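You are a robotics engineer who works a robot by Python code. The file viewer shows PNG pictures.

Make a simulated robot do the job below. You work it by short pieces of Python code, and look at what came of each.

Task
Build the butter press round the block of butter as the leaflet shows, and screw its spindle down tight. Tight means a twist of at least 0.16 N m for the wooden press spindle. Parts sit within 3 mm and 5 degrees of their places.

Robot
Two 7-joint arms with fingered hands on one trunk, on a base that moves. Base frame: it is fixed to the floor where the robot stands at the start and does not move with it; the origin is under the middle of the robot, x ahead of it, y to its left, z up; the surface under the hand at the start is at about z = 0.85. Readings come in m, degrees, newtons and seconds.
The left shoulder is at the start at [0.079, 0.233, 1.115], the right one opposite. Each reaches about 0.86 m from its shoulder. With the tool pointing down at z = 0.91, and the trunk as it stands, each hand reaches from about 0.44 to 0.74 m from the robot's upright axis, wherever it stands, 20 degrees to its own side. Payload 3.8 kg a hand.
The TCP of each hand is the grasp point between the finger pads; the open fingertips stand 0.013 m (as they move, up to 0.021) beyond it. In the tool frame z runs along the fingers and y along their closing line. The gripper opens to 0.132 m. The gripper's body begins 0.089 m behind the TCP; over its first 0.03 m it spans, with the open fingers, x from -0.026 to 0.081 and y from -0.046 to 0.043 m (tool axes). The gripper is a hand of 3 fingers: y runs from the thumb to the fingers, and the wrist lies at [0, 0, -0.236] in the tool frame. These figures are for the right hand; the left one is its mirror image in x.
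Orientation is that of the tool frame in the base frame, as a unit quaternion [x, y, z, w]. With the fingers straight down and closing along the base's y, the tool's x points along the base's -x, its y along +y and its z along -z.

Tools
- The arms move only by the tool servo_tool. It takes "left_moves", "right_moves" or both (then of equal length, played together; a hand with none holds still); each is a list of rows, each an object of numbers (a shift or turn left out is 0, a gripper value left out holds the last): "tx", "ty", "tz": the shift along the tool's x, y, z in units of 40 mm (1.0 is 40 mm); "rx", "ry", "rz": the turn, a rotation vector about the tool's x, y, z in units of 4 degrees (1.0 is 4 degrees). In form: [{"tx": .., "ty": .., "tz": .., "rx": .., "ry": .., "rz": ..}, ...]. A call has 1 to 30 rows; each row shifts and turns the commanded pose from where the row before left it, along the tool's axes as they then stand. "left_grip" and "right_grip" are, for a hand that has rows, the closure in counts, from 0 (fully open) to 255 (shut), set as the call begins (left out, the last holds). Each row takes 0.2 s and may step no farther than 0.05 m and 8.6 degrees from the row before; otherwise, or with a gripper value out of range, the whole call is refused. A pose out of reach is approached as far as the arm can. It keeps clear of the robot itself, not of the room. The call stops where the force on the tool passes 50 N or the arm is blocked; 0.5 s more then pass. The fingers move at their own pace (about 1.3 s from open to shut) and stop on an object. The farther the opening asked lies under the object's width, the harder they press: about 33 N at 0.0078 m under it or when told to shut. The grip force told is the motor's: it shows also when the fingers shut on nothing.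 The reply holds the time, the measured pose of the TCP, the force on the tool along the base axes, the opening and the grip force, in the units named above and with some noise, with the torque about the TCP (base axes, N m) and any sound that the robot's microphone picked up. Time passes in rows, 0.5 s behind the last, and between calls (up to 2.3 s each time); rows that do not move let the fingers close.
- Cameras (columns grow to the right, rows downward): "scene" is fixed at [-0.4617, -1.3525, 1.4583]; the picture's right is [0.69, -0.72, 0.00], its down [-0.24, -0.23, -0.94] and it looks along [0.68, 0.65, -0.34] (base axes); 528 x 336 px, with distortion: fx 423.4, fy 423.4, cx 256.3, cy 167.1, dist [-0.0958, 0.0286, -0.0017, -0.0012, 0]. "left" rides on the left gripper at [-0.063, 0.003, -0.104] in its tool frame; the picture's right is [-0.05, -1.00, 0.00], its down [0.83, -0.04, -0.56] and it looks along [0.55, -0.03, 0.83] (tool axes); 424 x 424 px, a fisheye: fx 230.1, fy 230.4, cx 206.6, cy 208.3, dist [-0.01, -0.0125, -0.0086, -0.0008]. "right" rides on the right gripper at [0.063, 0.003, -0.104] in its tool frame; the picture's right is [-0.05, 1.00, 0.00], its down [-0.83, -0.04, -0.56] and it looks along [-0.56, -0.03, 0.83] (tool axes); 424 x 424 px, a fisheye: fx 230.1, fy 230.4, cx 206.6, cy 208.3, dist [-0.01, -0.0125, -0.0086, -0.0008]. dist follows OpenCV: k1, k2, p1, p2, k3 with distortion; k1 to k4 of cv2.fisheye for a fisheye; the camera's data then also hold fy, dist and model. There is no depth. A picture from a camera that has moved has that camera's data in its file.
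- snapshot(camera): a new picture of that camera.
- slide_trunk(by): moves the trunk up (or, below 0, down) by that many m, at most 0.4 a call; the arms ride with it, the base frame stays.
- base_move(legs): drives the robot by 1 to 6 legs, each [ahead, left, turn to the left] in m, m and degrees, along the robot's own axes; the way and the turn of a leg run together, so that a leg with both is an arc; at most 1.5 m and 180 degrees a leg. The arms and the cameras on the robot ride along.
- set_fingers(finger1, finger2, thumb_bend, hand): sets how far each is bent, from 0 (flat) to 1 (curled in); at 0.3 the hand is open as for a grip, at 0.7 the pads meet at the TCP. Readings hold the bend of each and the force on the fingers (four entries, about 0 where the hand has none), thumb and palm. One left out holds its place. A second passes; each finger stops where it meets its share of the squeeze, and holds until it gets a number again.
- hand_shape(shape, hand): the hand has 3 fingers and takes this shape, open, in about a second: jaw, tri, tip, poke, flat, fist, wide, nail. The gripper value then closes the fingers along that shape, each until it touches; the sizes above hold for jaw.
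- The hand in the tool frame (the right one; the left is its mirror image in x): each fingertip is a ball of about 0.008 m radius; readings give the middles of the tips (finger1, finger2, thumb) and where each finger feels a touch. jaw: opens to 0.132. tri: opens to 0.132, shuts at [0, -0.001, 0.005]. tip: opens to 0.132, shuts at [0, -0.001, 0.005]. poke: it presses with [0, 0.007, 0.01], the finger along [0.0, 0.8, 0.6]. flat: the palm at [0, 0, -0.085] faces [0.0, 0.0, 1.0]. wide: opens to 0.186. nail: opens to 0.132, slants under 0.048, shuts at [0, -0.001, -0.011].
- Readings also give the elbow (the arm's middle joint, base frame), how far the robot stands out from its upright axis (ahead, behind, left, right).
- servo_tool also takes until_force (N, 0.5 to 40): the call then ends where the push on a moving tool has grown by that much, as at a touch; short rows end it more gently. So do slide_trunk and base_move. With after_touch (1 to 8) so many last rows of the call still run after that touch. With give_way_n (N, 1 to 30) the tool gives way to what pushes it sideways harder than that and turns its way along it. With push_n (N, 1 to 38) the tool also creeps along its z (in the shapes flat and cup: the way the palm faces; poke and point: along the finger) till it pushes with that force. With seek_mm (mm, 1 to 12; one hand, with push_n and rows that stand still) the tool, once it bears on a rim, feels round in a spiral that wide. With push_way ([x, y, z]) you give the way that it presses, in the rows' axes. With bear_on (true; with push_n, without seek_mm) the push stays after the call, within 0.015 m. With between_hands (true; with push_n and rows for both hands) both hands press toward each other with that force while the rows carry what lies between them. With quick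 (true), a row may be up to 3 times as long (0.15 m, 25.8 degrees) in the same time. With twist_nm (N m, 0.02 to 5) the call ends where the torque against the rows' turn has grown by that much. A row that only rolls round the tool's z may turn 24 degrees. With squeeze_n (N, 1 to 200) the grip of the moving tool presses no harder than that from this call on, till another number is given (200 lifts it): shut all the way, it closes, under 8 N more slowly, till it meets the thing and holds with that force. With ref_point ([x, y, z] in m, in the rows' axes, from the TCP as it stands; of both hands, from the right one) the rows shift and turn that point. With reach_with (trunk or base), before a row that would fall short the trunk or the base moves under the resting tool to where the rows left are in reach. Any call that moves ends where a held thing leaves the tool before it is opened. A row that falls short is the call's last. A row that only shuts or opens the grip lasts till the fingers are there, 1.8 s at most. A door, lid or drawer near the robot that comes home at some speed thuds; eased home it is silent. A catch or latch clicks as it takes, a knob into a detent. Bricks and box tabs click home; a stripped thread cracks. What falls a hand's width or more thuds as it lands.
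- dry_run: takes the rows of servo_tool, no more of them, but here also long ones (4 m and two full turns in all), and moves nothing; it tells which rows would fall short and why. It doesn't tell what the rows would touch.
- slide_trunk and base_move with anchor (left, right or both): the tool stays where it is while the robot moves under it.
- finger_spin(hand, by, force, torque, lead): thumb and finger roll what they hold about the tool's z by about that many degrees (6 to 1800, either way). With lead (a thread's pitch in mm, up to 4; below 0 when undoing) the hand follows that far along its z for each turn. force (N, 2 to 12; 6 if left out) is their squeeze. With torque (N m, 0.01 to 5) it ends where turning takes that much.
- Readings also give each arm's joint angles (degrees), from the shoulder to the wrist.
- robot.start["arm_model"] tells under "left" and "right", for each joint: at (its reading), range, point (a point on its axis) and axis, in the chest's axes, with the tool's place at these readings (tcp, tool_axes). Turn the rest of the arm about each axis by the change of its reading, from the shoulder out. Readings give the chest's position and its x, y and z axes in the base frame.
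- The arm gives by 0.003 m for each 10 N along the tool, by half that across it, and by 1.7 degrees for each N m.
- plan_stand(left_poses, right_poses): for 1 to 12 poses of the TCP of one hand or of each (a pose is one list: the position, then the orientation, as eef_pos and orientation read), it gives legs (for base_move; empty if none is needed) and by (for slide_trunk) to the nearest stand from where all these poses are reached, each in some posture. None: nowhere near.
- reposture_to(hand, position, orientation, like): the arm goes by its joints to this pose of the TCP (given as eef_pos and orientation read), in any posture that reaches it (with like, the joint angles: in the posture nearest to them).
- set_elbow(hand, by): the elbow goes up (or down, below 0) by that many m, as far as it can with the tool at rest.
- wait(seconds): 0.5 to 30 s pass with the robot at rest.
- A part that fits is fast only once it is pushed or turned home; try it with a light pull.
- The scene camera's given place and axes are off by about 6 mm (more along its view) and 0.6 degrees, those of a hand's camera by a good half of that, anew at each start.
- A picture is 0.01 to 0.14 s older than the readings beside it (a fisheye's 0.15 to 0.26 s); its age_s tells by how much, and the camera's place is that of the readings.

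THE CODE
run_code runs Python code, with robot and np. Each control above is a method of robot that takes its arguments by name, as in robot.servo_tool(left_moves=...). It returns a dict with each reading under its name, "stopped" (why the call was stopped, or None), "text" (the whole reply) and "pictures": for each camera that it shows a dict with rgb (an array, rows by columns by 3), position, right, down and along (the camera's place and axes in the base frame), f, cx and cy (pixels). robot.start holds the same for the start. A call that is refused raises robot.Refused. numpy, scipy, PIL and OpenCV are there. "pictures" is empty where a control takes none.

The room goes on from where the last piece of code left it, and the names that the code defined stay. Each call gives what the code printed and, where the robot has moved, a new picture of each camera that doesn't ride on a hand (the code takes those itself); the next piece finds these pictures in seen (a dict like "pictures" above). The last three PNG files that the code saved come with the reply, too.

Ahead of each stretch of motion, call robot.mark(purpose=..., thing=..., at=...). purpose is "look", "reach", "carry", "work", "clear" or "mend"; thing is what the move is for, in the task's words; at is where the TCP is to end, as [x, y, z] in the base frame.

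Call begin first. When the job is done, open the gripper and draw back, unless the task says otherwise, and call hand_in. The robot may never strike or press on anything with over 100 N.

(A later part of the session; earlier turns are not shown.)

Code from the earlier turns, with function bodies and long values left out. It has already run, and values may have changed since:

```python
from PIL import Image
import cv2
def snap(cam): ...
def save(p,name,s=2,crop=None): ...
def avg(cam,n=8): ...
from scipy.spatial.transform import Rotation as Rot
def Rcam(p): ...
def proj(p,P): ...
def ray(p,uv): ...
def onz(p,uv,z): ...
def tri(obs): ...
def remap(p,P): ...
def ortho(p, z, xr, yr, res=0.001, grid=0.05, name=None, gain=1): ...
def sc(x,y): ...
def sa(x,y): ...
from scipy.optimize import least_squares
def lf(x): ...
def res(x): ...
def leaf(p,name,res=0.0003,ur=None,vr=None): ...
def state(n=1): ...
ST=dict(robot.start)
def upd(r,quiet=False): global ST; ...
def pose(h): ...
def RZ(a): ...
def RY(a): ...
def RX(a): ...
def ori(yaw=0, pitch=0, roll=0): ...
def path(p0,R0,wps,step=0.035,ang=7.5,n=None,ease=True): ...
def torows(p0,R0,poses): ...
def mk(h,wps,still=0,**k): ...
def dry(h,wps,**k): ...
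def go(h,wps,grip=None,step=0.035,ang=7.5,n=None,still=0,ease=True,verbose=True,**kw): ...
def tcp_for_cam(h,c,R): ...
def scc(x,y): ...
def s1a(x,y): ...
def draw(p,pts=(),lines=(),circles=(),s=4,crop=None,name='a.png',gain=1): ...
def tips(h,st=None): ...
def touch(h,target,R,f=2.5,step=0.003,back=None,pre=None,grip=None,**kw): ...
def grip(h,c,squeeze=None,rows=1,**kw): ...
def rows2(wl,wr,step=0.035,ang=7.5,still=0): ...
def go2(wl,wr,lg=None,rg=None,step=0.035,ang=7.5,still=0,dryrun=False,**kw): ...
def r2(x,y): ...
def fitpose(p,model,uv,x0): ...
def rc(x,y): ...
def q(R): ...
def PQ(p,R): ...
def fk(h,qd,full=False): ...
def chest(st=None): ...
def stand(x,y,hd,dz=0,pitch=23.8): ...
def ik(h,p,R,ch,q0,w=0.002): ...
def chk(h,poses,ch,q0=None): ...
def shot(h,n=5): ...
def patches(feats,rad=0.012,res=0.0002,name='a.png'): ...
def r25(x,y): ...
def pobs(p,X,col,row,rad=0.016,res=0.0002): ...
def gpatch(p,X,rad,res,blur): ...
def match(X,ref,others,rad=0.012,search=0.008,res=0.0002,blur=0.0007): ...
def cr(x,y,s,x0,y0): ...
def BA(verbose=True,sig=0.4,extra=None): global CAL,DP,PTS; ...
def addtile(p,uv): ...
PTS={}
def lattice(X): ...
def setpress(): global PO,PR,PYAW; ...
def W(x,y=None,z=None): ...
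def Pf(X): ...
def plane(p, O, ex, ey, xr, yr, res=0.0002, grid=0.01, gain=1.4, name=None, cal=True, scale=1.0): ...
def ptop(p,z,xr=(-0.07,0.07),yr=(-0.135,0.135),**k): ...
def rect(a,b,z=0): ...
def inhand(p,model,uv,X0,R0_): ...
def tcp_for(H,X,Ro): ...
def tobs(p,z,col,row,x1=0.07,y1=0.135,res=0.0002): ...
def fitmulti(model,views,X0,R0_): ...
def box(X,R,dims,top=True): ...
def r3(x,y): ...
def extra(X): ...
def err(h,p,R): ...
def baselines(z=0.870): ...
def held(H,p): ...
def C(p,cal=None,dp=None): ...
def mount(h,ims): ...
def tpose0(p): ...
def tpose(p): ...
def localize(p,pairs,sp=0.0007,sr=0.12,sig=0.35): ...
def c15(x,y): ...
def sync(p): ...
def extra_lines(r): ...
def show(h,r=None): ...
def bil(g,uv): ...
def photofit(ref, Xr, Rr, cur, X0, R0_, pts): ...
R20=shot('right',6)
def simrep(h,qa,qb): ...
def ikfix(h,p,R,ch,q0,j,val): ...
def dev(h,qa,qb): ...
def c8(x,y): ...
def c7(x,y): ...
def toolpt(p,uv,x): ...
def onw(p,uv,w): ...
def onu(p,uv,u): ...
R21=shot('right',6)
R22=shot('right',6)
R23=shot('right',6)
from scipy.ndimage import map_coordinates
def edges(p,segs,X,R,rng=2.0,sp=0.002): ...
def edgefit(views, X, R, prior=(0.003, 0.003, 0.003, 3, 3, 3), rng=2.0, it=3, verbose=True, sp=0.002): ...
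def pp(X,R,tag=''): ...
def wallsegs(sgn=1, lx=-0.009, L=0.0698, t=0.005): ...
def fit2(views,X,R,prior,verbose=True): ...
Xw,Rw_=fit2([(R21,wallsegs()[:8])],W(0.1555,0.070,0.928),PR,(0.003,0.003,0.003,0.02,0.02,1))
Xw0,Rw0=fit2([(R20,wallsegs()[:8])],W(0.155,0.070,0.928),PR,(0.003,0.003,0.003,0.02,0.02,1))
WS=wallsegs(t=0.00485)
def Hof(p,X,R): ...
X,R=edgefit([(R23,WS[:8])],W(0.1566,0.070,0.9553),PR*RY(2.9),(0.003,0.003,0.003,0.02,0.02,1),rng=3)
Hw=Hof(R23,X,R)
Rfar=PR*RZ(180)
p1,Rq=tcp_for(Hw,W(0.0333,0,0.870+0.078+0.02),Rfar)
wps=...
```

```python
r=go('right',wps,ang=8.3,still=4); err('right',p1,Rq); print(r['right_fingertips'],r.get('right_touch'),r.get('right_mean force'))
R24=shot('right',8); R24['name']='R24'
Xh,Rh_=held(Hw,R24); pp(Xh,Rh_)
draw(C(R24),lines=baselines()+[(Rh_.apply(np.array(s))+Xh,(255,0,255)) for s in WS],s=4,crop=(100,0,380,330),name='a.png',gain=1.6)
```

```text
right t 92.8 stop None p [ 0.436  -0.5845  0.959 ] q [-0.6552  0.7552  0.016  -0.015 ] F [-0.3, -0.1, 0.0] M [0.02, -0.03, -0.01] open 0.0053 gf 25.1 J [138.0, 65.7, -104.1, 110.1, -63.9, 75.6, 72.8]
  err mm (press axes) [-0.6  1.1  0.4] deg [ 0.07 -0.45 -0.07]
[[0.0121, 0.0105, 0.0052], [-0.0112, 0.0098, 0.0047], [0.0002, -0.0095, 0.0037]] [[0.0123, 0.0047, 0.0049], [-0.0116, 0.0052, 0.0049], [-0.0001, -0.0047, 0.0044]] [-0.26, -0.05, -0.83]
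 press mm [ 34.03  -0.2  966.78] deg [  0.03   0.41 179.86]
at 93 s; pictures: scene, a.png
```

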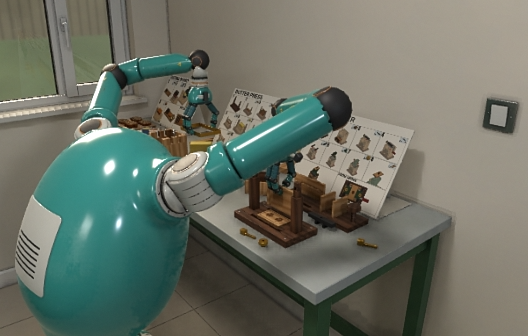

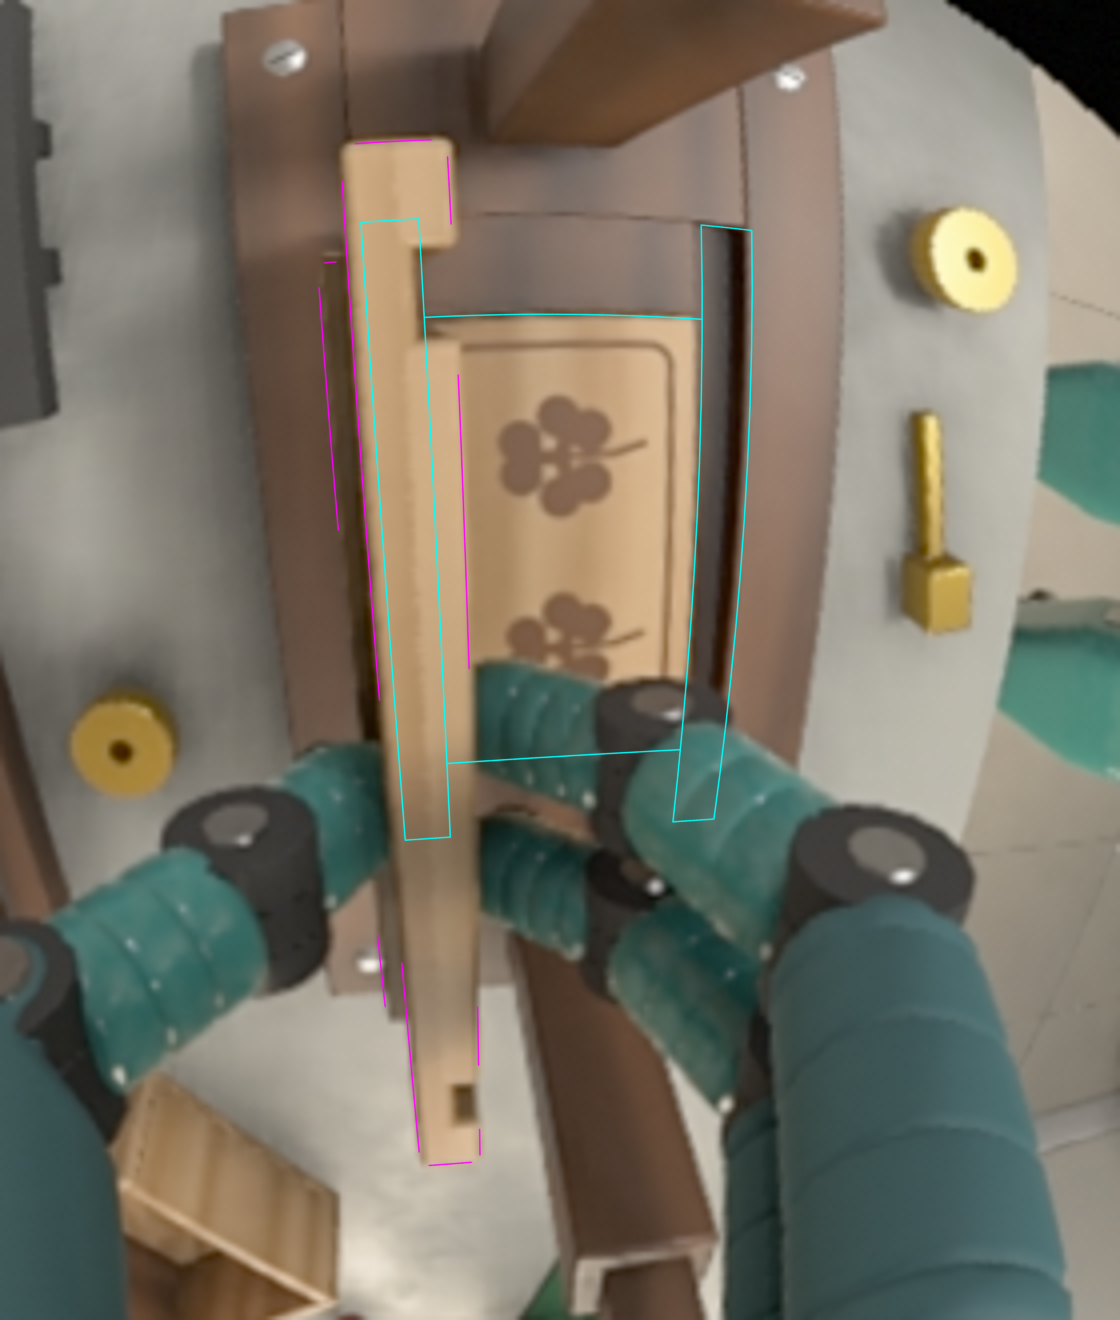

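```python
ZB=0.8703
def basesegs():
    S=[]
    for s in(1,-1):
        S.append(((s*0.0618,-0.115,0),(s*0.0618,0.115,0)))   # long outer edges
        S.append(((-0.058,s*0.121,0),(0.058,s*0.121,0)))     # ends
    return S
def c24(x,y): return cr(x,y,4,100,0)
localize(R24,[(PTS['BR'],c24(285,58)),(PTS['FR'],c24(790,77)),(PTS['BL'],c24(369,964)),(PTS['nut2'],c24(121,751)),(PTS['nutb'],c24(976,259)),(PTS['cBR'],c24(221,14)),(W(-0.0386,-0.0702,0.8705),c24(747,229))])
X,R=edgefit([(R24,WS[:8])],*held(Hw,R24),(0.002,0.002,0.002,0.02,0.02,1),rng=2); pp(X,R)
a=plane(R24,R.apply([0,0,-0.024])+X,R.apply([1,0,0]),R.apply([0,1,0]),(-0.016,0.004),(-0.07,0.07),res=0.0001,grid=0.002,gain=2)
Xr,Rr=edgefit([(R21,WS[:8])],W(0.1557,0.070,0.928),PR,(0.002,0.002,0.002,0.02,0.02,1),rng=3); pp(Xr,Rr)
b=plane(R21,Rr.apply([0,0,-0.024])+Xr,Rr.apply([1,0,0]),Rr.apply([0,1,0]),(-0.016,0.004),(-0.07,0.07),res=0.0001,grid=0.002,gain=2)
Image.fromarray(np.vstack([a,b])).save('a.png')
def ledgeprof(p,X,R,ys=(0.035,0.055)):
    xs=np.arange(-0.0125,-0.0055,0.00025); Y=np.linspace(*ys,15); P=np.stack(np.broadcast_arrays(xs[:,None],Y[None,:],-0.024),-1)
    uv=proj(C(p),R.apply(P.reshape(-1,3)).reshape(P.shape)+X); v=np.stack([bil(p['rgb'][...,c],uv).mean(1) for c in range(3)],1)
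    g=np.linalg.norm(v[2:]-v[:-2],axis=1); print([(round(x*1e3,2),int(a)) for x,a in zip(xs[1:-1],g)])
ledgeprof(R24,X,R); ledgeprof(R21,Xr,Rr)
```

```text
localize [0.89 0.16 0.74] [0.02 0.06 0.06] res [ 0.1 -0.1 -0.2  0.  -0.2 -1.1  0.3  1.1  0.3  0.6  0.1 -0.2 -0.3 -0.3]
  edge res {0: (18, 0.13), 1: (28, -0.01), 2: (6, -0.52), 3: (16, -0.0), 4: (4, 0.06), 5: (4, 0.82), 6: (4, 0.02), 7: (4, 0.02)}
 press mm [ 32.95   0.25 966.27] deg [  0.04   0.33 179.59]
  edge res {0: (18, -0.03), 1: (28, -0.14), 2: (6, 0.16), 3: (16, 0.31), 4: (4, -0.19), 5: (4, -0.02), 6: (4, 0.07), 7: (4, -0.17)}
 press mm [155.74  69.85 927.72] deg [-0.   -0.    0.01]
[(np.float64(-12.25), 0), (np.float64(-12.0), 0), (np.float64(-11.75), 0), (np.float64(-11.5), 0), (np.float64(-11.25), 0), (np.float64(-11.0), 0), (np.float64(-10.75), 0), (np.float64(-10.5), 1), (np.float64(-10.25), 1), (np.float64(-10.0), 1), (np.float64(-9.75), 0), (np.float64(-9.5), 0), (np.float64(-9.25), 1), (np.float64(-9.0), 4), (np.float64(-8.75), 9), (np.float64(-8.5), 10), (np.float64(-8.25), 7), (np.float64(-8.0), 3), (np.float64(-7.75), 1), (np.float64(-7.5), 0), (np.float64(-7.25), 2), (np.float64(-7.0), 5), (np.float64(-6.75), 5), (np.float64(-6.5), 6), (np.float64(-6.25), 23), (np.float64(-6.0), 44), (np.float64(-5.75), 58)]
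[(np.float64(-12.25), 20), (np.float64(-12.0), 9), (np.float64(-11.75), 3), (np.float64(-11.5), 2), (np.float64(-11.25), 2), (np.float64(-11.0), 1), (np.float64(-10.75), 1), (np.float64(-10.5), 1), (np.float64(-10.25), 2), (np.float64(-10.0), 3), (np.float64(-9.75), 5), (np.float64(-9.5), 12), (np.float64(-9.25), 22), (np.float64(-9.0), 27), (np.float64(-8.75), 24), (np.float64(-8.5), 14), (np.float64(-8.25), 3), (np.float64(-8.0), 6), (np.float64(-7.75), 4), (np.float64(-7.5), 5), (np.float64(-7.25), 17), (np.float64(-7.0), 29), (np.float64(-6.75), 34), (np.float64(-6.5), 31), (np.float64(-6.25), 22), (np.float64(-6.0), 11), (np.float64(-5.75), 0)]
at 93 s; pictures: a.png
```

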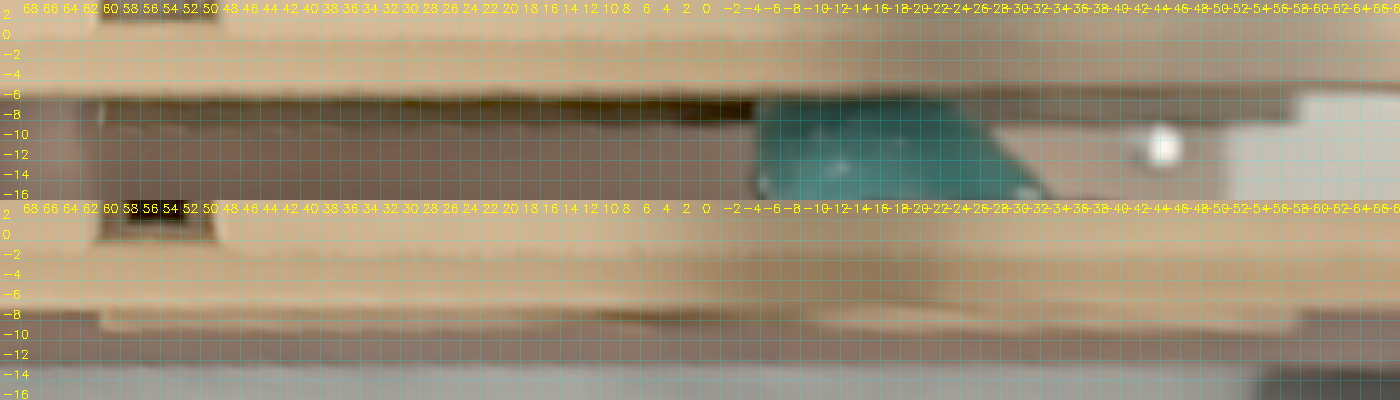

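```python
R=R*RY(-1.07); Hw=Hof(R24,X,R); pp(X,R); print('bottom',Pf(X+R.apply([0,0,-0.078])))
sync(R24)
p1,Rq=tcp_for(Hw,W(0.0335,0,0.8775+0.078),Rfar)
r=go('right',[(p1+[0,0,0.004],Rq),(p1,Rq)],step=0.004,still=4); err('right',p1,Rq); print(r['right_fingertips'],r.get('right_mean force'))
R25=shot('right',8); R25['name']='R25'
def blob(p,X,rad=0.0075,dark=False,ring=0.0042):
    # centre of a round mark on a level face, by its outline
    c=C(p); best=None; xs=np.arange(-rad,rad+1e-9,0.0002); A,B=np.meshgrid(xs,xs,indexing='ij')
    im=remap(c,np.stack([X[0]+A,X[1]+B,np.full_like(A,X[2])],-1)).astype(np.float32)
    if dark: v=-im.mean(2)
    else: v=im[...,2]/(im[...,0]+5)
    v=np.clip(v,np.percentile(v,30),np.percentile(v,88 if not dark else 100))
    k=(np.hypot(*np.meshgrid(np.arange(-25,26),np.arange(-25,26)))*0.0002<ring).astype(np.float32); 
    M=cv2.filter2D(v,-1,k,borderType=cv2.BORDER_REPLICATE); i,j=np.unravel_index(M.argmax(),M.shape)
    return proj(c,np.array([X[0]+xs[i],X[1]+xs[j],X[2]]))
def autoloc(p,keys,more=()):
    pairs=[(PTS[k],blob(p,PTS[k],dark=k.startswith('nut') or k=='bar',ring=0.0026 if k.startswith('nut') or k=='bar' else 0.0042)) for k in keys]
    localize(p,pairs+list(more))
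d_=R24['dp'].copy(); R24['dp']=None; autoloc(R24,['BR','FR','nut2','nutb']); R24['dp']=d_
autoloc(R25,['BR','FR','nut2','nutb'])
X,R=edgefit([(R25,WS[:8])],*held(Hw,R25),(0.002,0.002,0.002,0.02,0.02,1),rng=2); pp(X,R); print('bottom',Pf(X+R.apply([0,0,-0.078])))
def ledge(p,X,R,ys=(0.035,0.055)):
    xs=np.arange(-0.0112,-0.0072,0.0001); Y=np.linspace(*ys,15); P=np.stack(np.broadcast_arrays(xs[:,None],Y[None,:],-0.024),-1)
    uv=proj(C(p),R.apply(P.reshape(-1,3)).reshape(P.shape)+X); v=np.stack([bil(p['rgb'][...,c],uv).mean(1) for c in range(3)],1)
    g=np.linalg.norm(v[4:]-v[:-4],axis=1); i=g.argmax(); w=np.clip(g-0.5*g[i],0,None)*(np.abs(np.arange(len(g))-i)<8); x=(w*xs[2:-2]).sum()/w.sum(); print('ledge edge %.2f mm, strength %.0f'%(x*1e3,g[i])); return -np.degrees((x+0.009)/0.024)
print(ledge(R25,X,R))
draw(C(R25),lines=baselines()+[(R.apply(np.array(s))+X,(255,0,255)) for s in WS],pts=[PTS[k] for k in('BR','FR','BL','nut2','nutb')],s=4,crop=(100,0,380,330),name='a.png',gain=1.6)
```

```text
press mm [ 32.95   0.25 966.27] deg [  0.04  -0.74 179.59]
bottom [0.0319 0.0002 0.8883]
right t 94.5 stop None p [ 0.4379 -0.5845  0.9486] q [-0.6589  0.7519  0.012  -0.015 ] F [0.4, -0.5, -1.3] M [0.0, 0.04, -0.01] open 0.0053 gf 25.5 J [137.2, 65.3, -104.4, 110.7, -65.4, 74.6, 73.1]
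  err mm (press axes) [0.9 1.3 2.5] deg [-0.22  0.28  0.26]
[[0.0121, 0.0105, 0.0052], [-0.0112, 0.0098, 0.0047], [0.0002, -0.0095, 0.0037]] [0.08, -0.13, -0.44]
localize [0.95 0.5  0.27] [-0.07  0.12 -0.03] res [ 0.2  0.  -0.3 -0.4  0.2  0.2  0.1  0.3]
localize [ 0.05 -0.46  0.22] [ 0.01  0.06 -0.11] res [ 0.2 -0.  -0.4 -0.6  0.3  0.1 -0.   0.3]
  edge res {0: (17, 0.18), 1: (28, 0.0), 2: (6, -0.5), 3: (16, 0.02), 4: (4, 0.05), 5: (4, 0.87), 6: (4, -0.01), 7: (4, 0.08)}
 press mm [ 33.7    0.58 957.3 ] deg [   0.27   -0.33 -179.74]
bottom [0.0333 0.0002 0.8793]
ledge edge -8.97 mm, strength 8
-0.0721100989860771
at 95 s; pictures: scene, a.png
```

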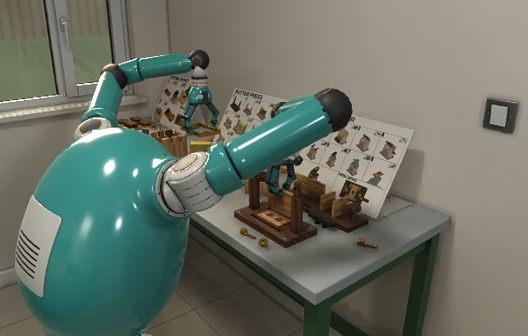

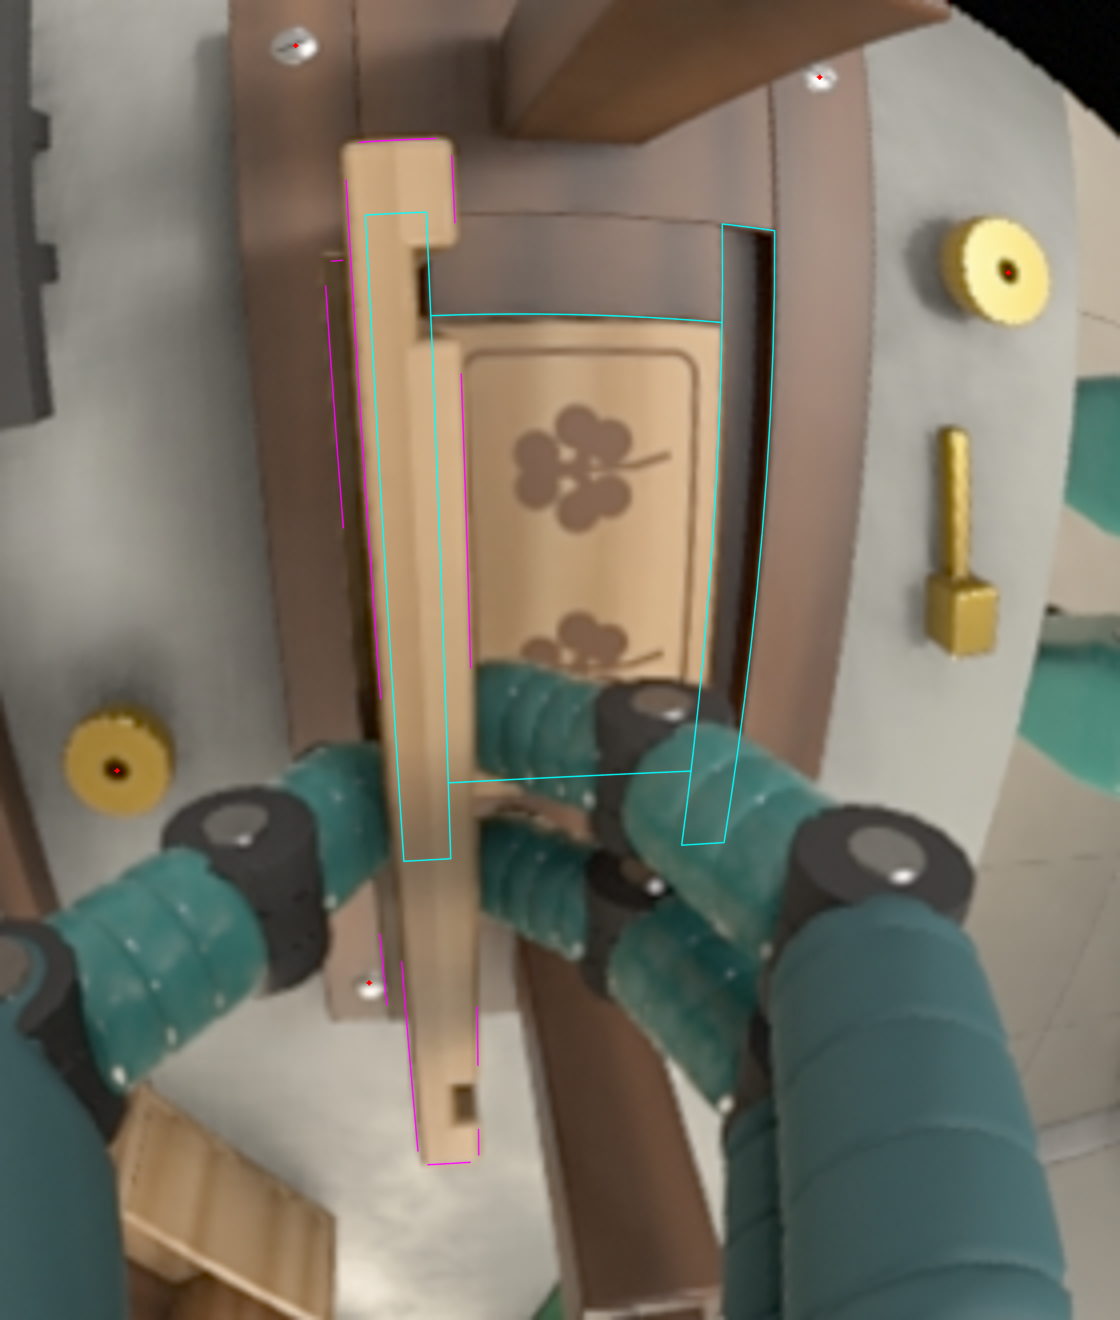

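```python
Hw=Hof(R25,X,R); sync(R25); p,Rt=pose('right')
r=go('right',[(p-[0,0,0.023],Rt)],step=0.002,until_force=4,ease=False); print(r['right_fingertips'])
r=upd(robot.wait(seconds=0.5)); print(r['right_mean force'],r['right_moment'])
R26=shot('right',8); R26['name']='R26'
def wallstate(p,H,keys=('BR','FR','nut2','nutb'),name='a.png',segs=None):
    autoloc(p,keys); S=segs or WS
    X,R=edgefit([(p,S[:8])],*held(H,p),(0.002,0.002,0.002,0.3,0.02,1),rng=2.5,verbose=False); pp(X,R); print('bottom',Pf(X+R.apply([0,0,-0.078])),'ledge says',ledge(p,X,R))
    draw(C(p),lines=baselines()+[(R.apply(np.array(s))+X,(255,0,255)) for s in S],pts=[PTS[k] for k in keys],s=4,crop=(100,0,380,330),name=name,gain=1.6)
    return X,R
X,R=wallstate(R26,Hw)
```

```text
right t 96.7 stop stopped in row 8 (right hand): the force on the tool changed by as much as was asked; the commanded pose now lies on the row's line, as far along as the tool got p [ 0.4378 -0.5859  0.9379] q [-0.6589  0.7519  0.012  -0.015 ] F [0.1, 2.3, 0.1] M [-0.01, 0.01, 0.02] open 0.005 gf 25.2 J [136.1, 65.0, -104.7, 111.0, -66.4, 73.6, 73.5]
  !! ["stopped in row 8 (right hand): the force on the tool changed by as much as was asked; the commanded pose now lies on the row's line, as far along as the tool got"]
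[[0.0121, 0.0105, 0.0052], [-0.0112, 0.0098, 0.0047], [0.0002, -0.0095, 0.0037]]
[0.0, 2.16, 0.64] [0.0, 0.02, 0.0]
localize [-0.36 -0.21  0.95] [-0.05  0.   -0.18] res [ 0.1 -0.1 -0.4 -0.4  0.3  0.2 -0.2  0.3]
 press mm [ 33.63   0.55 948.02] deg [   0.46   -0.3  -179.76]
ledge edge -8.81 mm, strength 6
bottom [ 0.0332 -0.0001  0.87  ] ledge says -0.45782750766602803
at 97 s; pictures: scene, a.png
```

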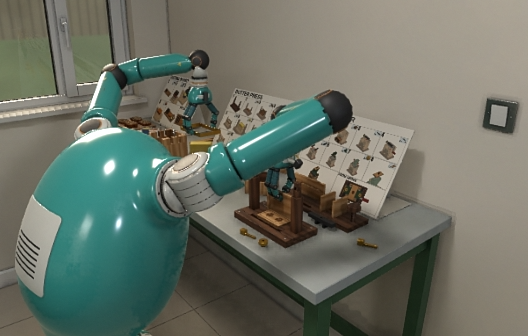

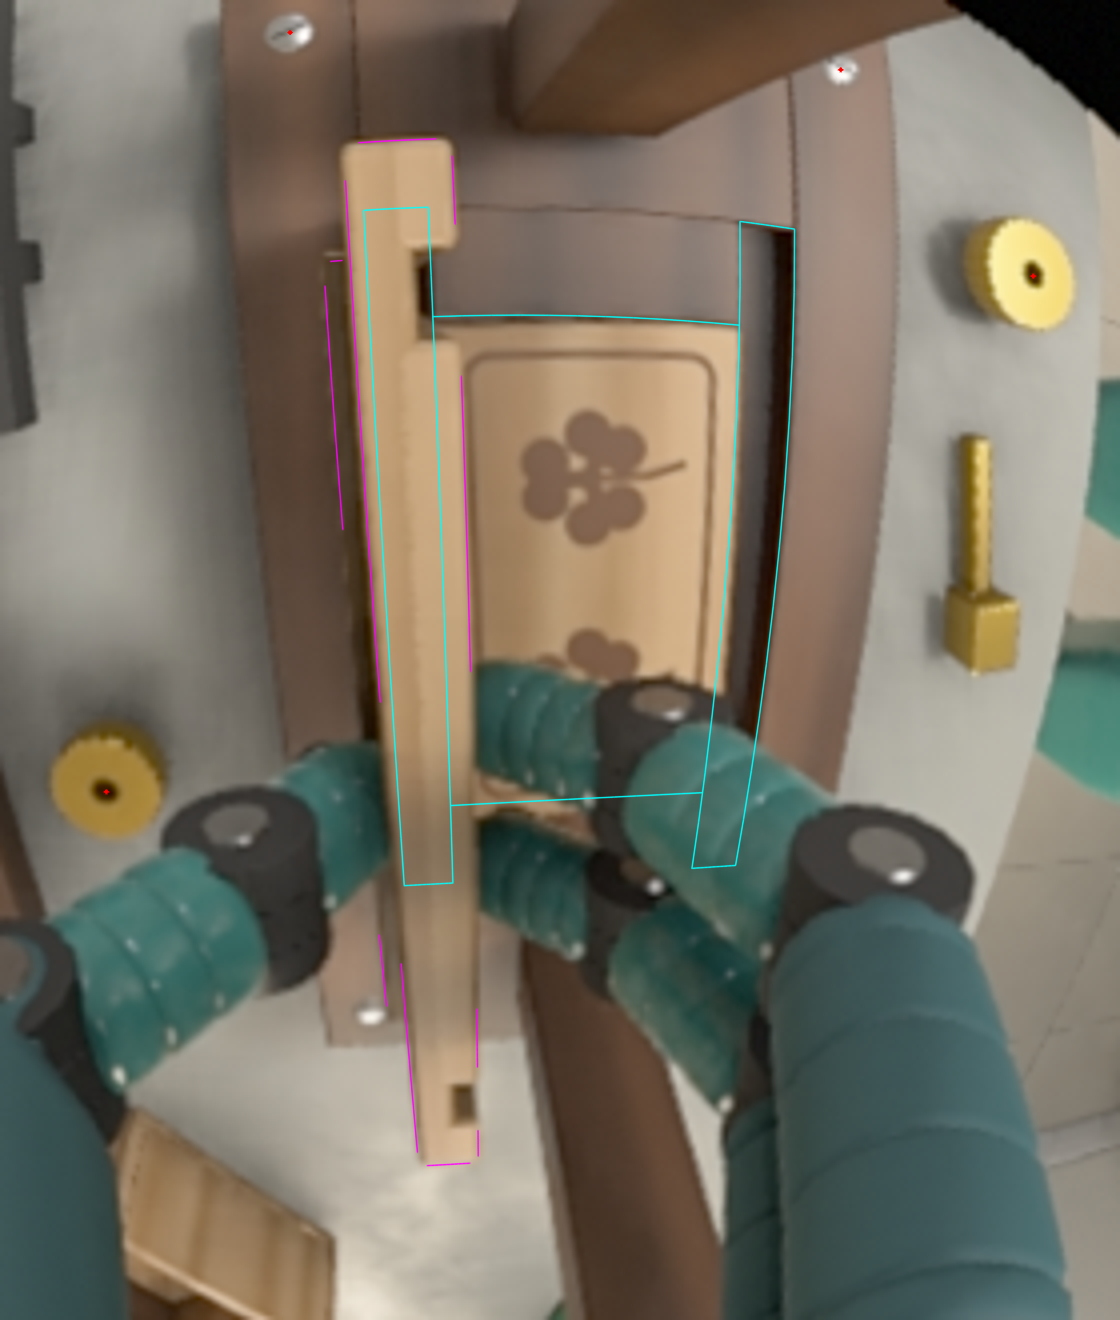

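```python
sync(R26); p,Rt=pose('right')
r=go('right',[(p+PR.apply([0,0.0005,-0.001]),Rt),(p+PR.apply([0,0.0005,-0.016]),Rt)],step=0.0015,until_force=7,ease=False); print(r['right_fingertips'])
r=upd(robot.wait(seconds=0.5)); print(r['right_mean force'],r['right_moment'])
R27=shot('right',8); R27['name']='R27'
X,R=wallstate(R27,Hw)
```

```text
right t 99.0 stop stopped in row 6 (right hand): the force on the tool changed by as much as was asked; the commanded pose now lies on the row's line, as far along as the tool got p [ 0.4386 -0.5831  0.9345] q [-0.6579  0.7529  0.011  -0.016 ] F [-0.7, 3.0, 1.4] M [-0.06, 0.06, -0.02] open 0.0058 gf 24.9 J [135.6, 64.5, -104.6, 110.8, -66.8, 73.3, 73.8]
  !! ["stopped in row 6 (right hand): the force on the tool changed by as much as was asked; the commanded pose now lies on the row's line, as far along as the tool got"]
[[0.0121, 0.0105, 0.0052], [-0.0112, 0.0098, 0.0047], [0.0002, -0.0095, 0.0037]]
[-0.12, 3.24, 2.42] [-0.05, 0.03, 0.0]
localize [-0.44  0.4   0.57] [-0.03  0.   -0.08] res [-0.3  0.   0.1  0.1  0.2  0.  -0.1  0. ]
 press mm [ 33.82   3.96 945.36] deg [   3.     -0.21 -179.91]
ledge edge -7.58 mm, strength 5
bottom [ 0.0335 -0.0001  0.8675] ledge says -3.388260816164736
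at 99 s; pictures: scene, a.png
```

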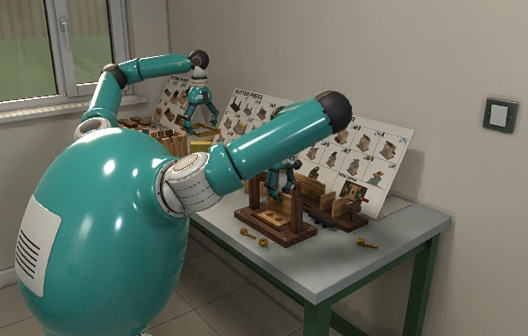

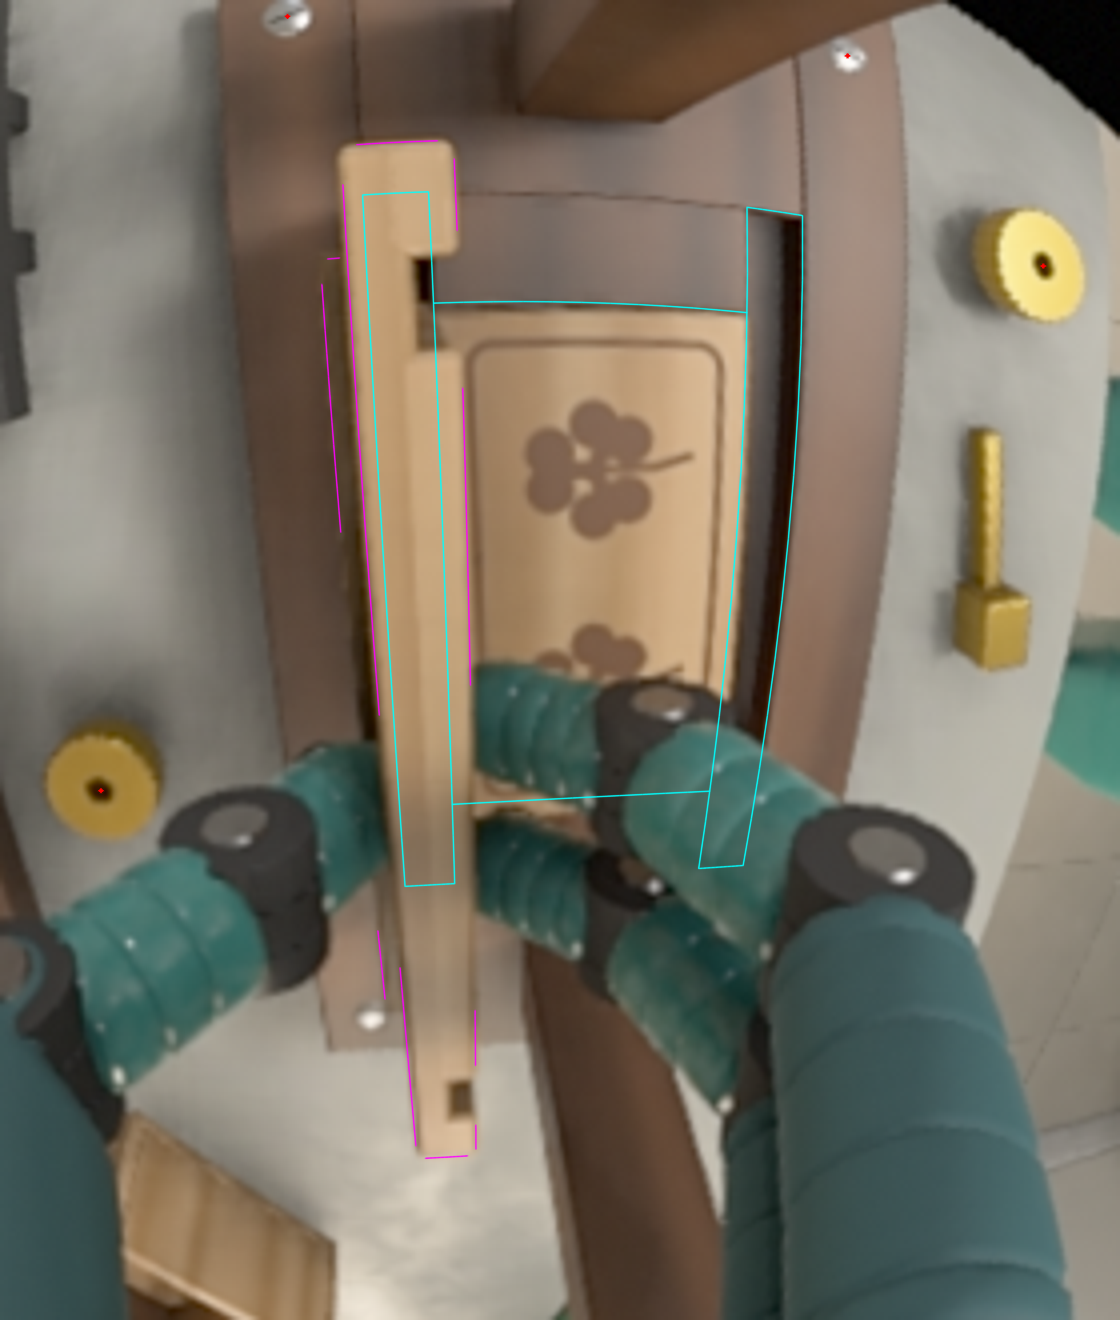

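```python
Hw=Hof(R27,X,R); sync(R27)
def piv(X,R,pt_local,dR_press,shift=(0,0,0)):
    c=X+R.apply(pt_local); D=PR*dR_press*PR.inv(); return c+D.apply(X-c)+PR.apply(shift),D*R
# wall frame is turned 180: its +y end is the right end
Xa,Ra=piv(X,R,(0,0.07,-0.078),RX(0.7),(0,0,0.0015)); pp(Xa,Ra)
pa,Rqa=tcp_for(Hw,Xa,Ra)
r=go('right',[(pa,Rqa)],n=2,still=3); print(r['right_mean force'])
p,Rt=pose('right')
r=go('right',[(p+PR.apply([-0.0002,0.002,0]),Rt)],step=0.0005,until_force=2,ease=False)
r=upd(robot.wait(seconds=0.5)); print(r['right_mean force'],r['right_moment'])
R28=shot('right',8); R28['name']='R28'
X,R=wallstate(R28,Hw); print(Pf(X+R.apply([[0,0.07,-0.078],[0,-0.07,-0.078]])))
```

```text
press mm [ 33.82   3.05 947.76] deg [   2.3    -0.21 -179.91]
right t 100.5 stop None p [ 0.437  -0.5853  0.9383] q [-0.659  0.752  0.016 -0.008] F [0.5, 2.0, 1.4] M [0.02, 0.04, 0.01] open 0.0053 gf 25.0 J [135.7, 65.8, -104.3, 111.5, -66.7, 73.1, 73.5]
[-0.16, 2.68, 0.99]
right t 101.8 stop None p [ 0.4381 -0.5841  0.9361] q [-0.6579  0.7529  0.013  -0.01  ] F [-0.5, 0.1, -0.6] M [0.0, 0.05, -0.01] open 0.0053 gf 25.0 J [135.6, 65.3, -104.2, 111.3, -66.8, 73.1, 73.8]
[-0.47, -0.85, -0.55] [0.01, 0.03, -0.01]
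localize [ 0.21 -0.36 -0.21] [ 0.03  0.1  -0.09] res [ 0.1 -0.1 -0.4 -0.5  0.3  0.1  0.1  0.3]
 press mm [ 33.87   2.43 947.5 ] deg [   1.69   -0.08 -179.98]
ledge edge -8.51 mm, strength 6
bottom [0.0338 0.0001 0.8695] ledge says -1.165147589567328
[[ 0.0338 -0.0698  0.8716]
 [ 0.0337  0.0701  0.8675]]
at 102 s; pictures: scene, a.png
```

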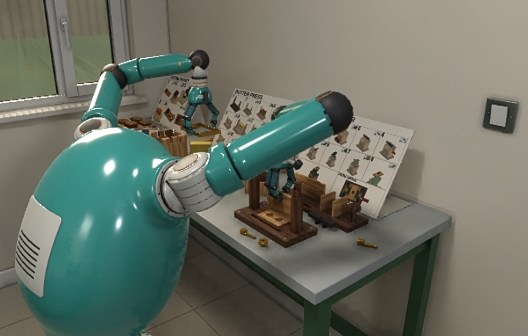

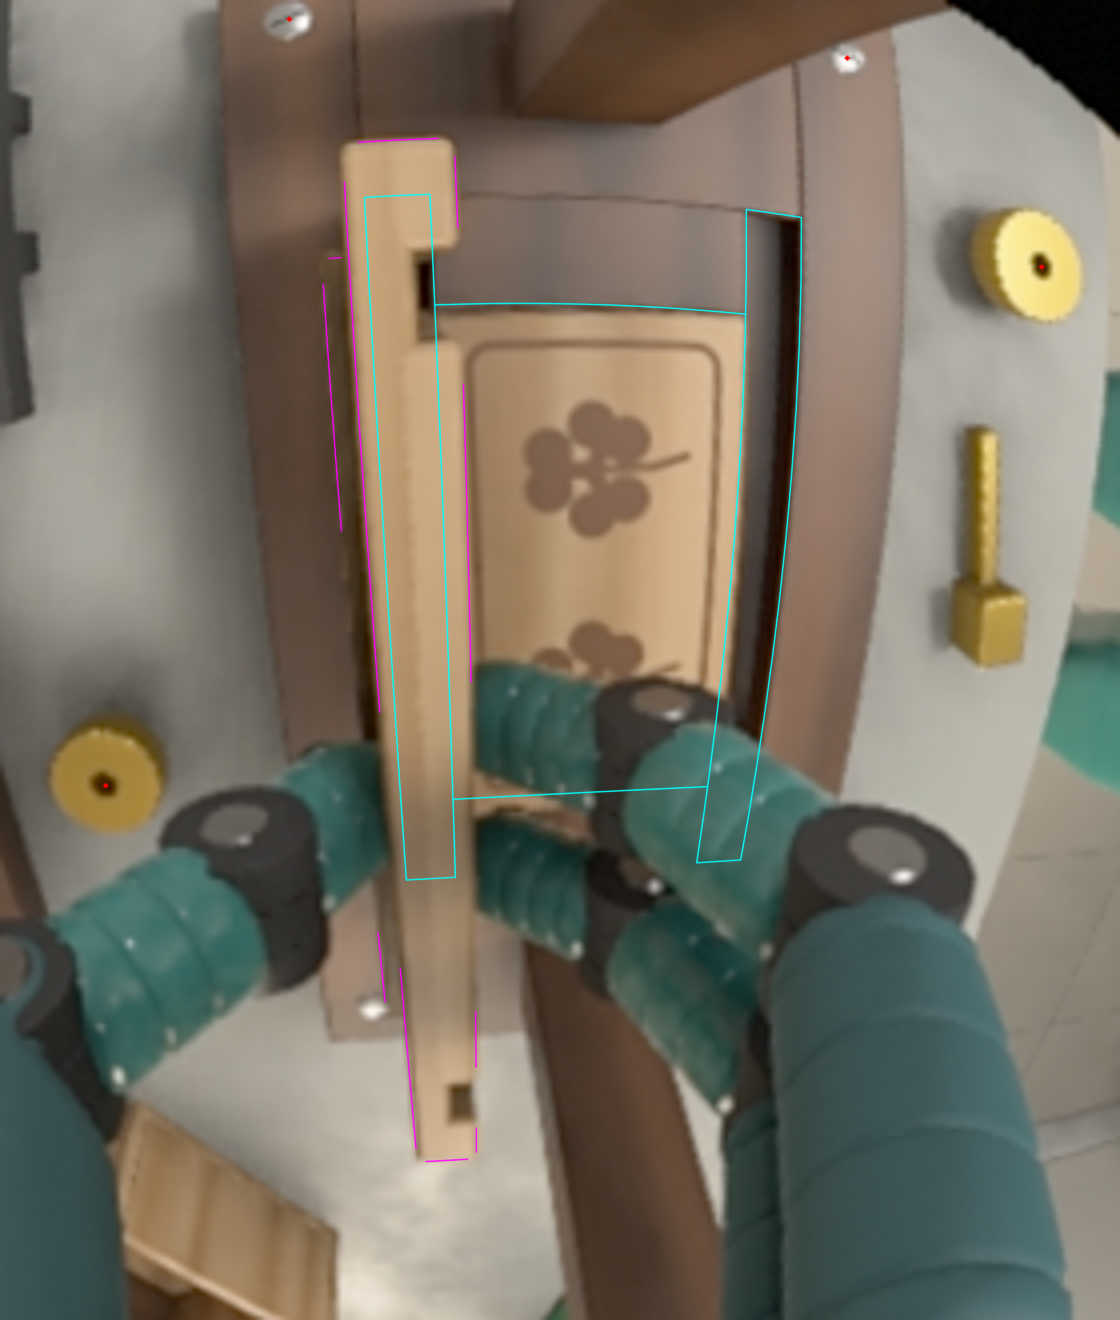

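```python
Hw=Hof(R28,X,R); sync(R28)
Xa,Ra=piv(X,R,(0,-0.07,-0.078),RX(1.6),(0,0.0003,0)); pp(Xa,Ra)
pa,Rqa=tcp_for(Hw,Xa,Ra)
r=go('right',[(pa,Rqa),(pa-[0,0,0.011],Rqa)],step=0.0012,ang=0.5,until_force=4,ease=False)
r=upd(robot.wait(seconds=0.5)); print(r['right_mean force'],r['right_moment'])
R29=shot('right',8); R29['name']='R29'
X,R=wallstate(R29,Hw); print(Pf(X+R.apply([[0,0.07,-0.078],[0,-0.07,-0.078]])))
```

```text
press mm [ 33.87   0.52 945.58] deg [   0.09   -0.08 -179.98]
right t 105.0 stop stopped in row 11 (right hand): the force on the tool changed by as much as was asked; the commanded pose now lies on the row's line, as far along as the tool got p [ 0.4362 -0.5861  0.9297] q [-0.6573  0.7533  0.022   0.003 ] F [-0.1, -0.6, 0.1] M [-0.03, 0.02, 0.02] open 0.0052 gf 25.3 J [134.5, 66.7, -104.1, 112.5, -67.8, 71.1, 73.7]
  !! ["stopped in row 11 (right hand): the force on the tool changed by as much as was asked; the commanded pose now lies on the row's line, as far along as the tool got"]
[-0.13, -0.31, 1.07] [0.01, 0.02, 0.03]
localize [ 0.61 -1.11 -1.17] [ 0.02  0.01 -0.12] res [ 0.6 -2.2 -1.5 -1.9  0.4  0.8 -0.2  1.1]
 press mm [ 33.23  -0.09 940.68] deg [  -0.03    0.28 -180.  ]
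ledge edge -8.51 mm, strength 6
bottom [ 0.0336 -0.0001  0.8627] ledge says -1.1596368994427273
[[ 0.0336 -0.0701  0.8626]
 [ 0.0336  0.0699  0.8627]]
at 105 s; pictures: scene, a.png
```

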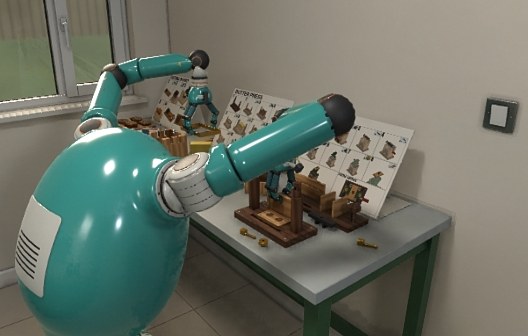

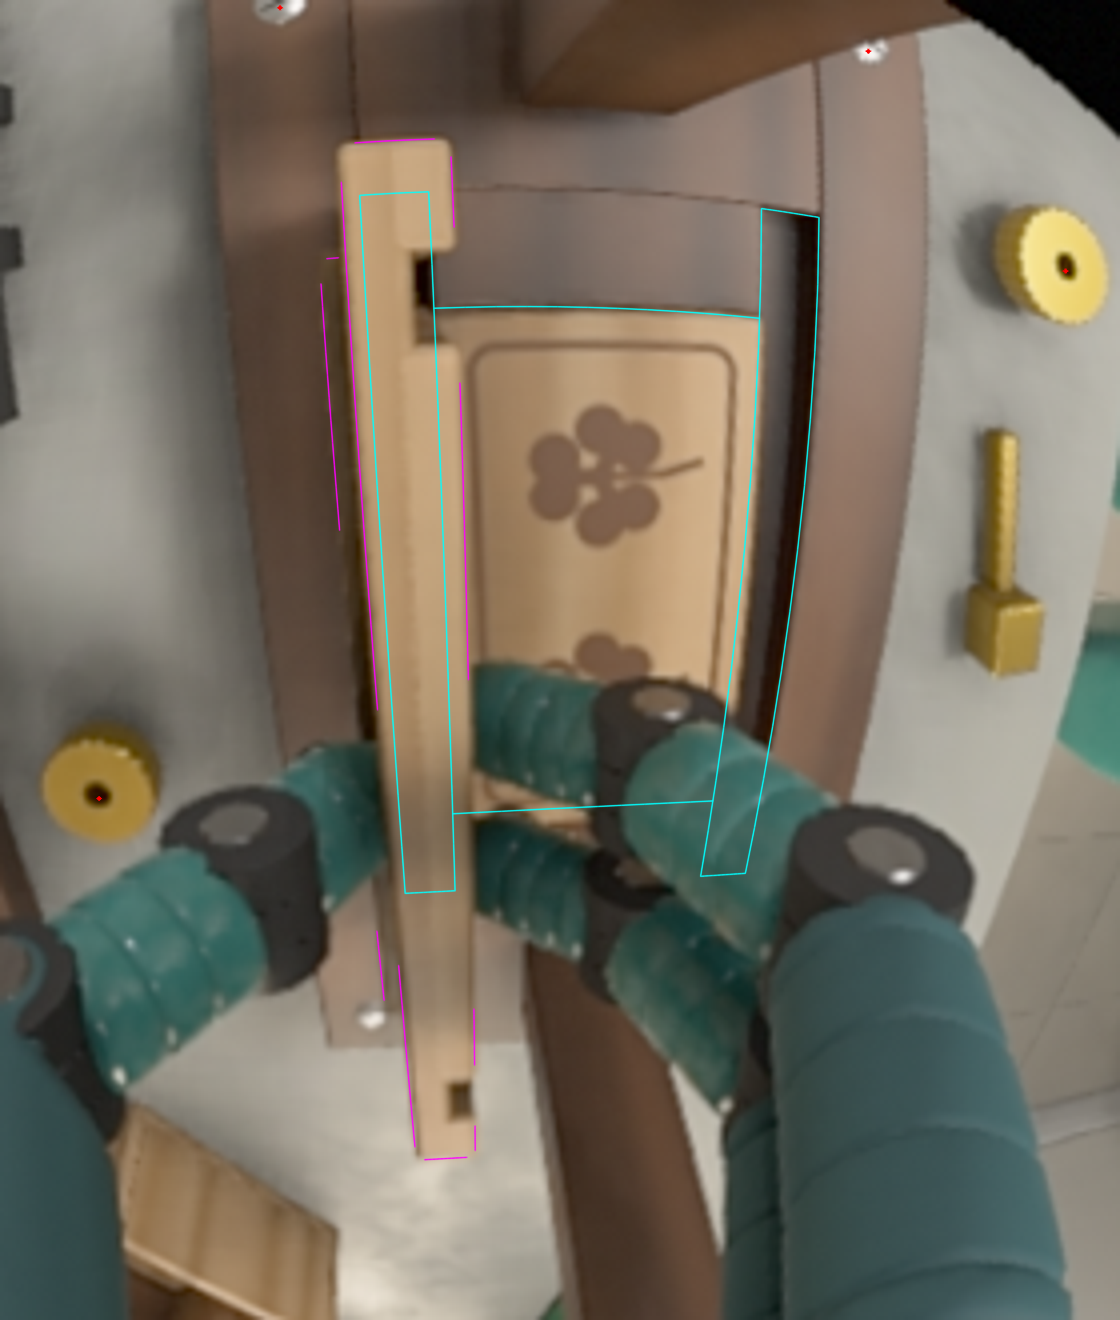

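```python
robot.mark(purpose='work',thing='first long wall, pressed home',at=[float(v) for v in pose('right')[0]])
r=upd(robot.servo_tool(right_moves=[{'tz':0.0}]*6,push_n=8)); show('right',r); print(r.get('right_mean force'))
R30=shot('right',6); R30['name']='R30'
X,R=wallstate(R30,Hw,keys=('FR','BL','nut2','nutb'))
```

```text
right t 106.8 stop None p [ 0.4365 -0.586   0.9293] q [-0.6568  0.7537  0.023   0.004 ] F [-0.5, -1.2, 6.9] M [-0.08, 0.03, 0.02] open 0.0056 gf 25.1 J [134.4, 66.6, -104.1, 112.5, -67.9, 71.1, 73.7]
[-0.25, -1.24, 5.96]
localize [-0.33 -0.5  -0.06] [ 0.16  0.12 -0.08] res [-0.6 -2.5 -0.4 -0.9  0.7  0.6  0.5  0.7]
 press mm [ 34.37   0.73 939.64] deg [  -0.24    0.25 -179.98]
ledge edge -8.24 mm, strength 6
bottom [0.0347 0.0011 0.8616] ledge says -1.8025929275634944
at 107 s; pictures: scene, a.png
```

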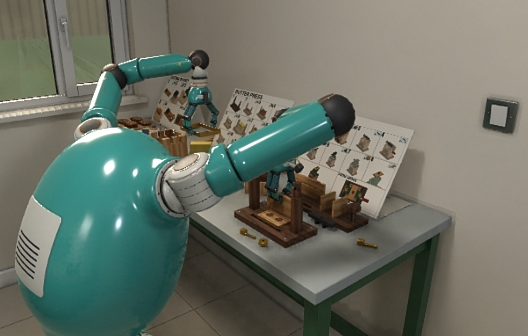

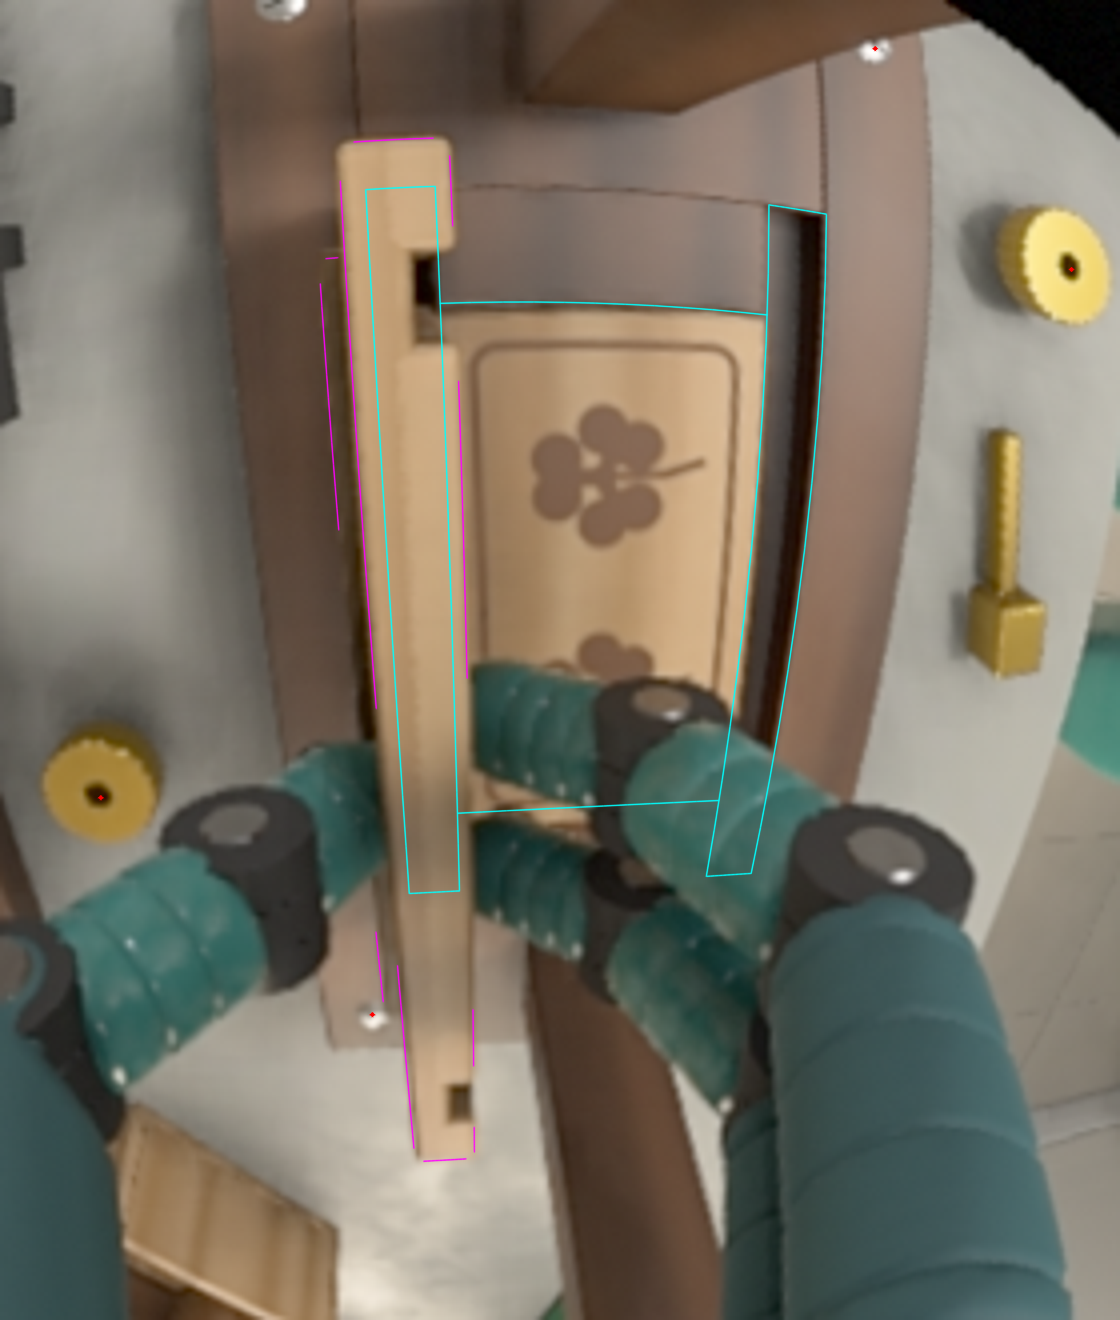

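```python
Rw2=PR*RY(-2.5)*ori(90); print(Rw2.apply([0,-1,0]))
pg=W(0.2152,0.080,0.9195); p,Rt=pose('right')
wps=[(p+[0,0,0.03],Rt),(W(0.10,0.045,0.985),Rw2),(W(0.2145,0.08,0.965),Rw2),(pg,Rw2)]
dry('right',wps,step=0.03)
print(ik('right',pg,Rw2,chest(),np.array(ST['right_joint angles'])))
```

```text
[ 0.9895 -0.1378  0.0436]
11 every row is in reach
right fingertips at the last pose, as now bent (base frame): [[0.615, -0.55, 0.911], [0.619, -0.527, 0.911], [0.638, -0.541, 0.912]]
(array([124.009 ,  39.0922, -97.0578,  57.364 , -69.9386,  80.9566,
        49.5936]), np.float64(1.9323264297429562e-07), np.float64(0.00010153606249022274), np.float64(34.04336764249264), array([ 0.3753, -0.7151,  1.1831]))
at 107 s; pictures: scene
```

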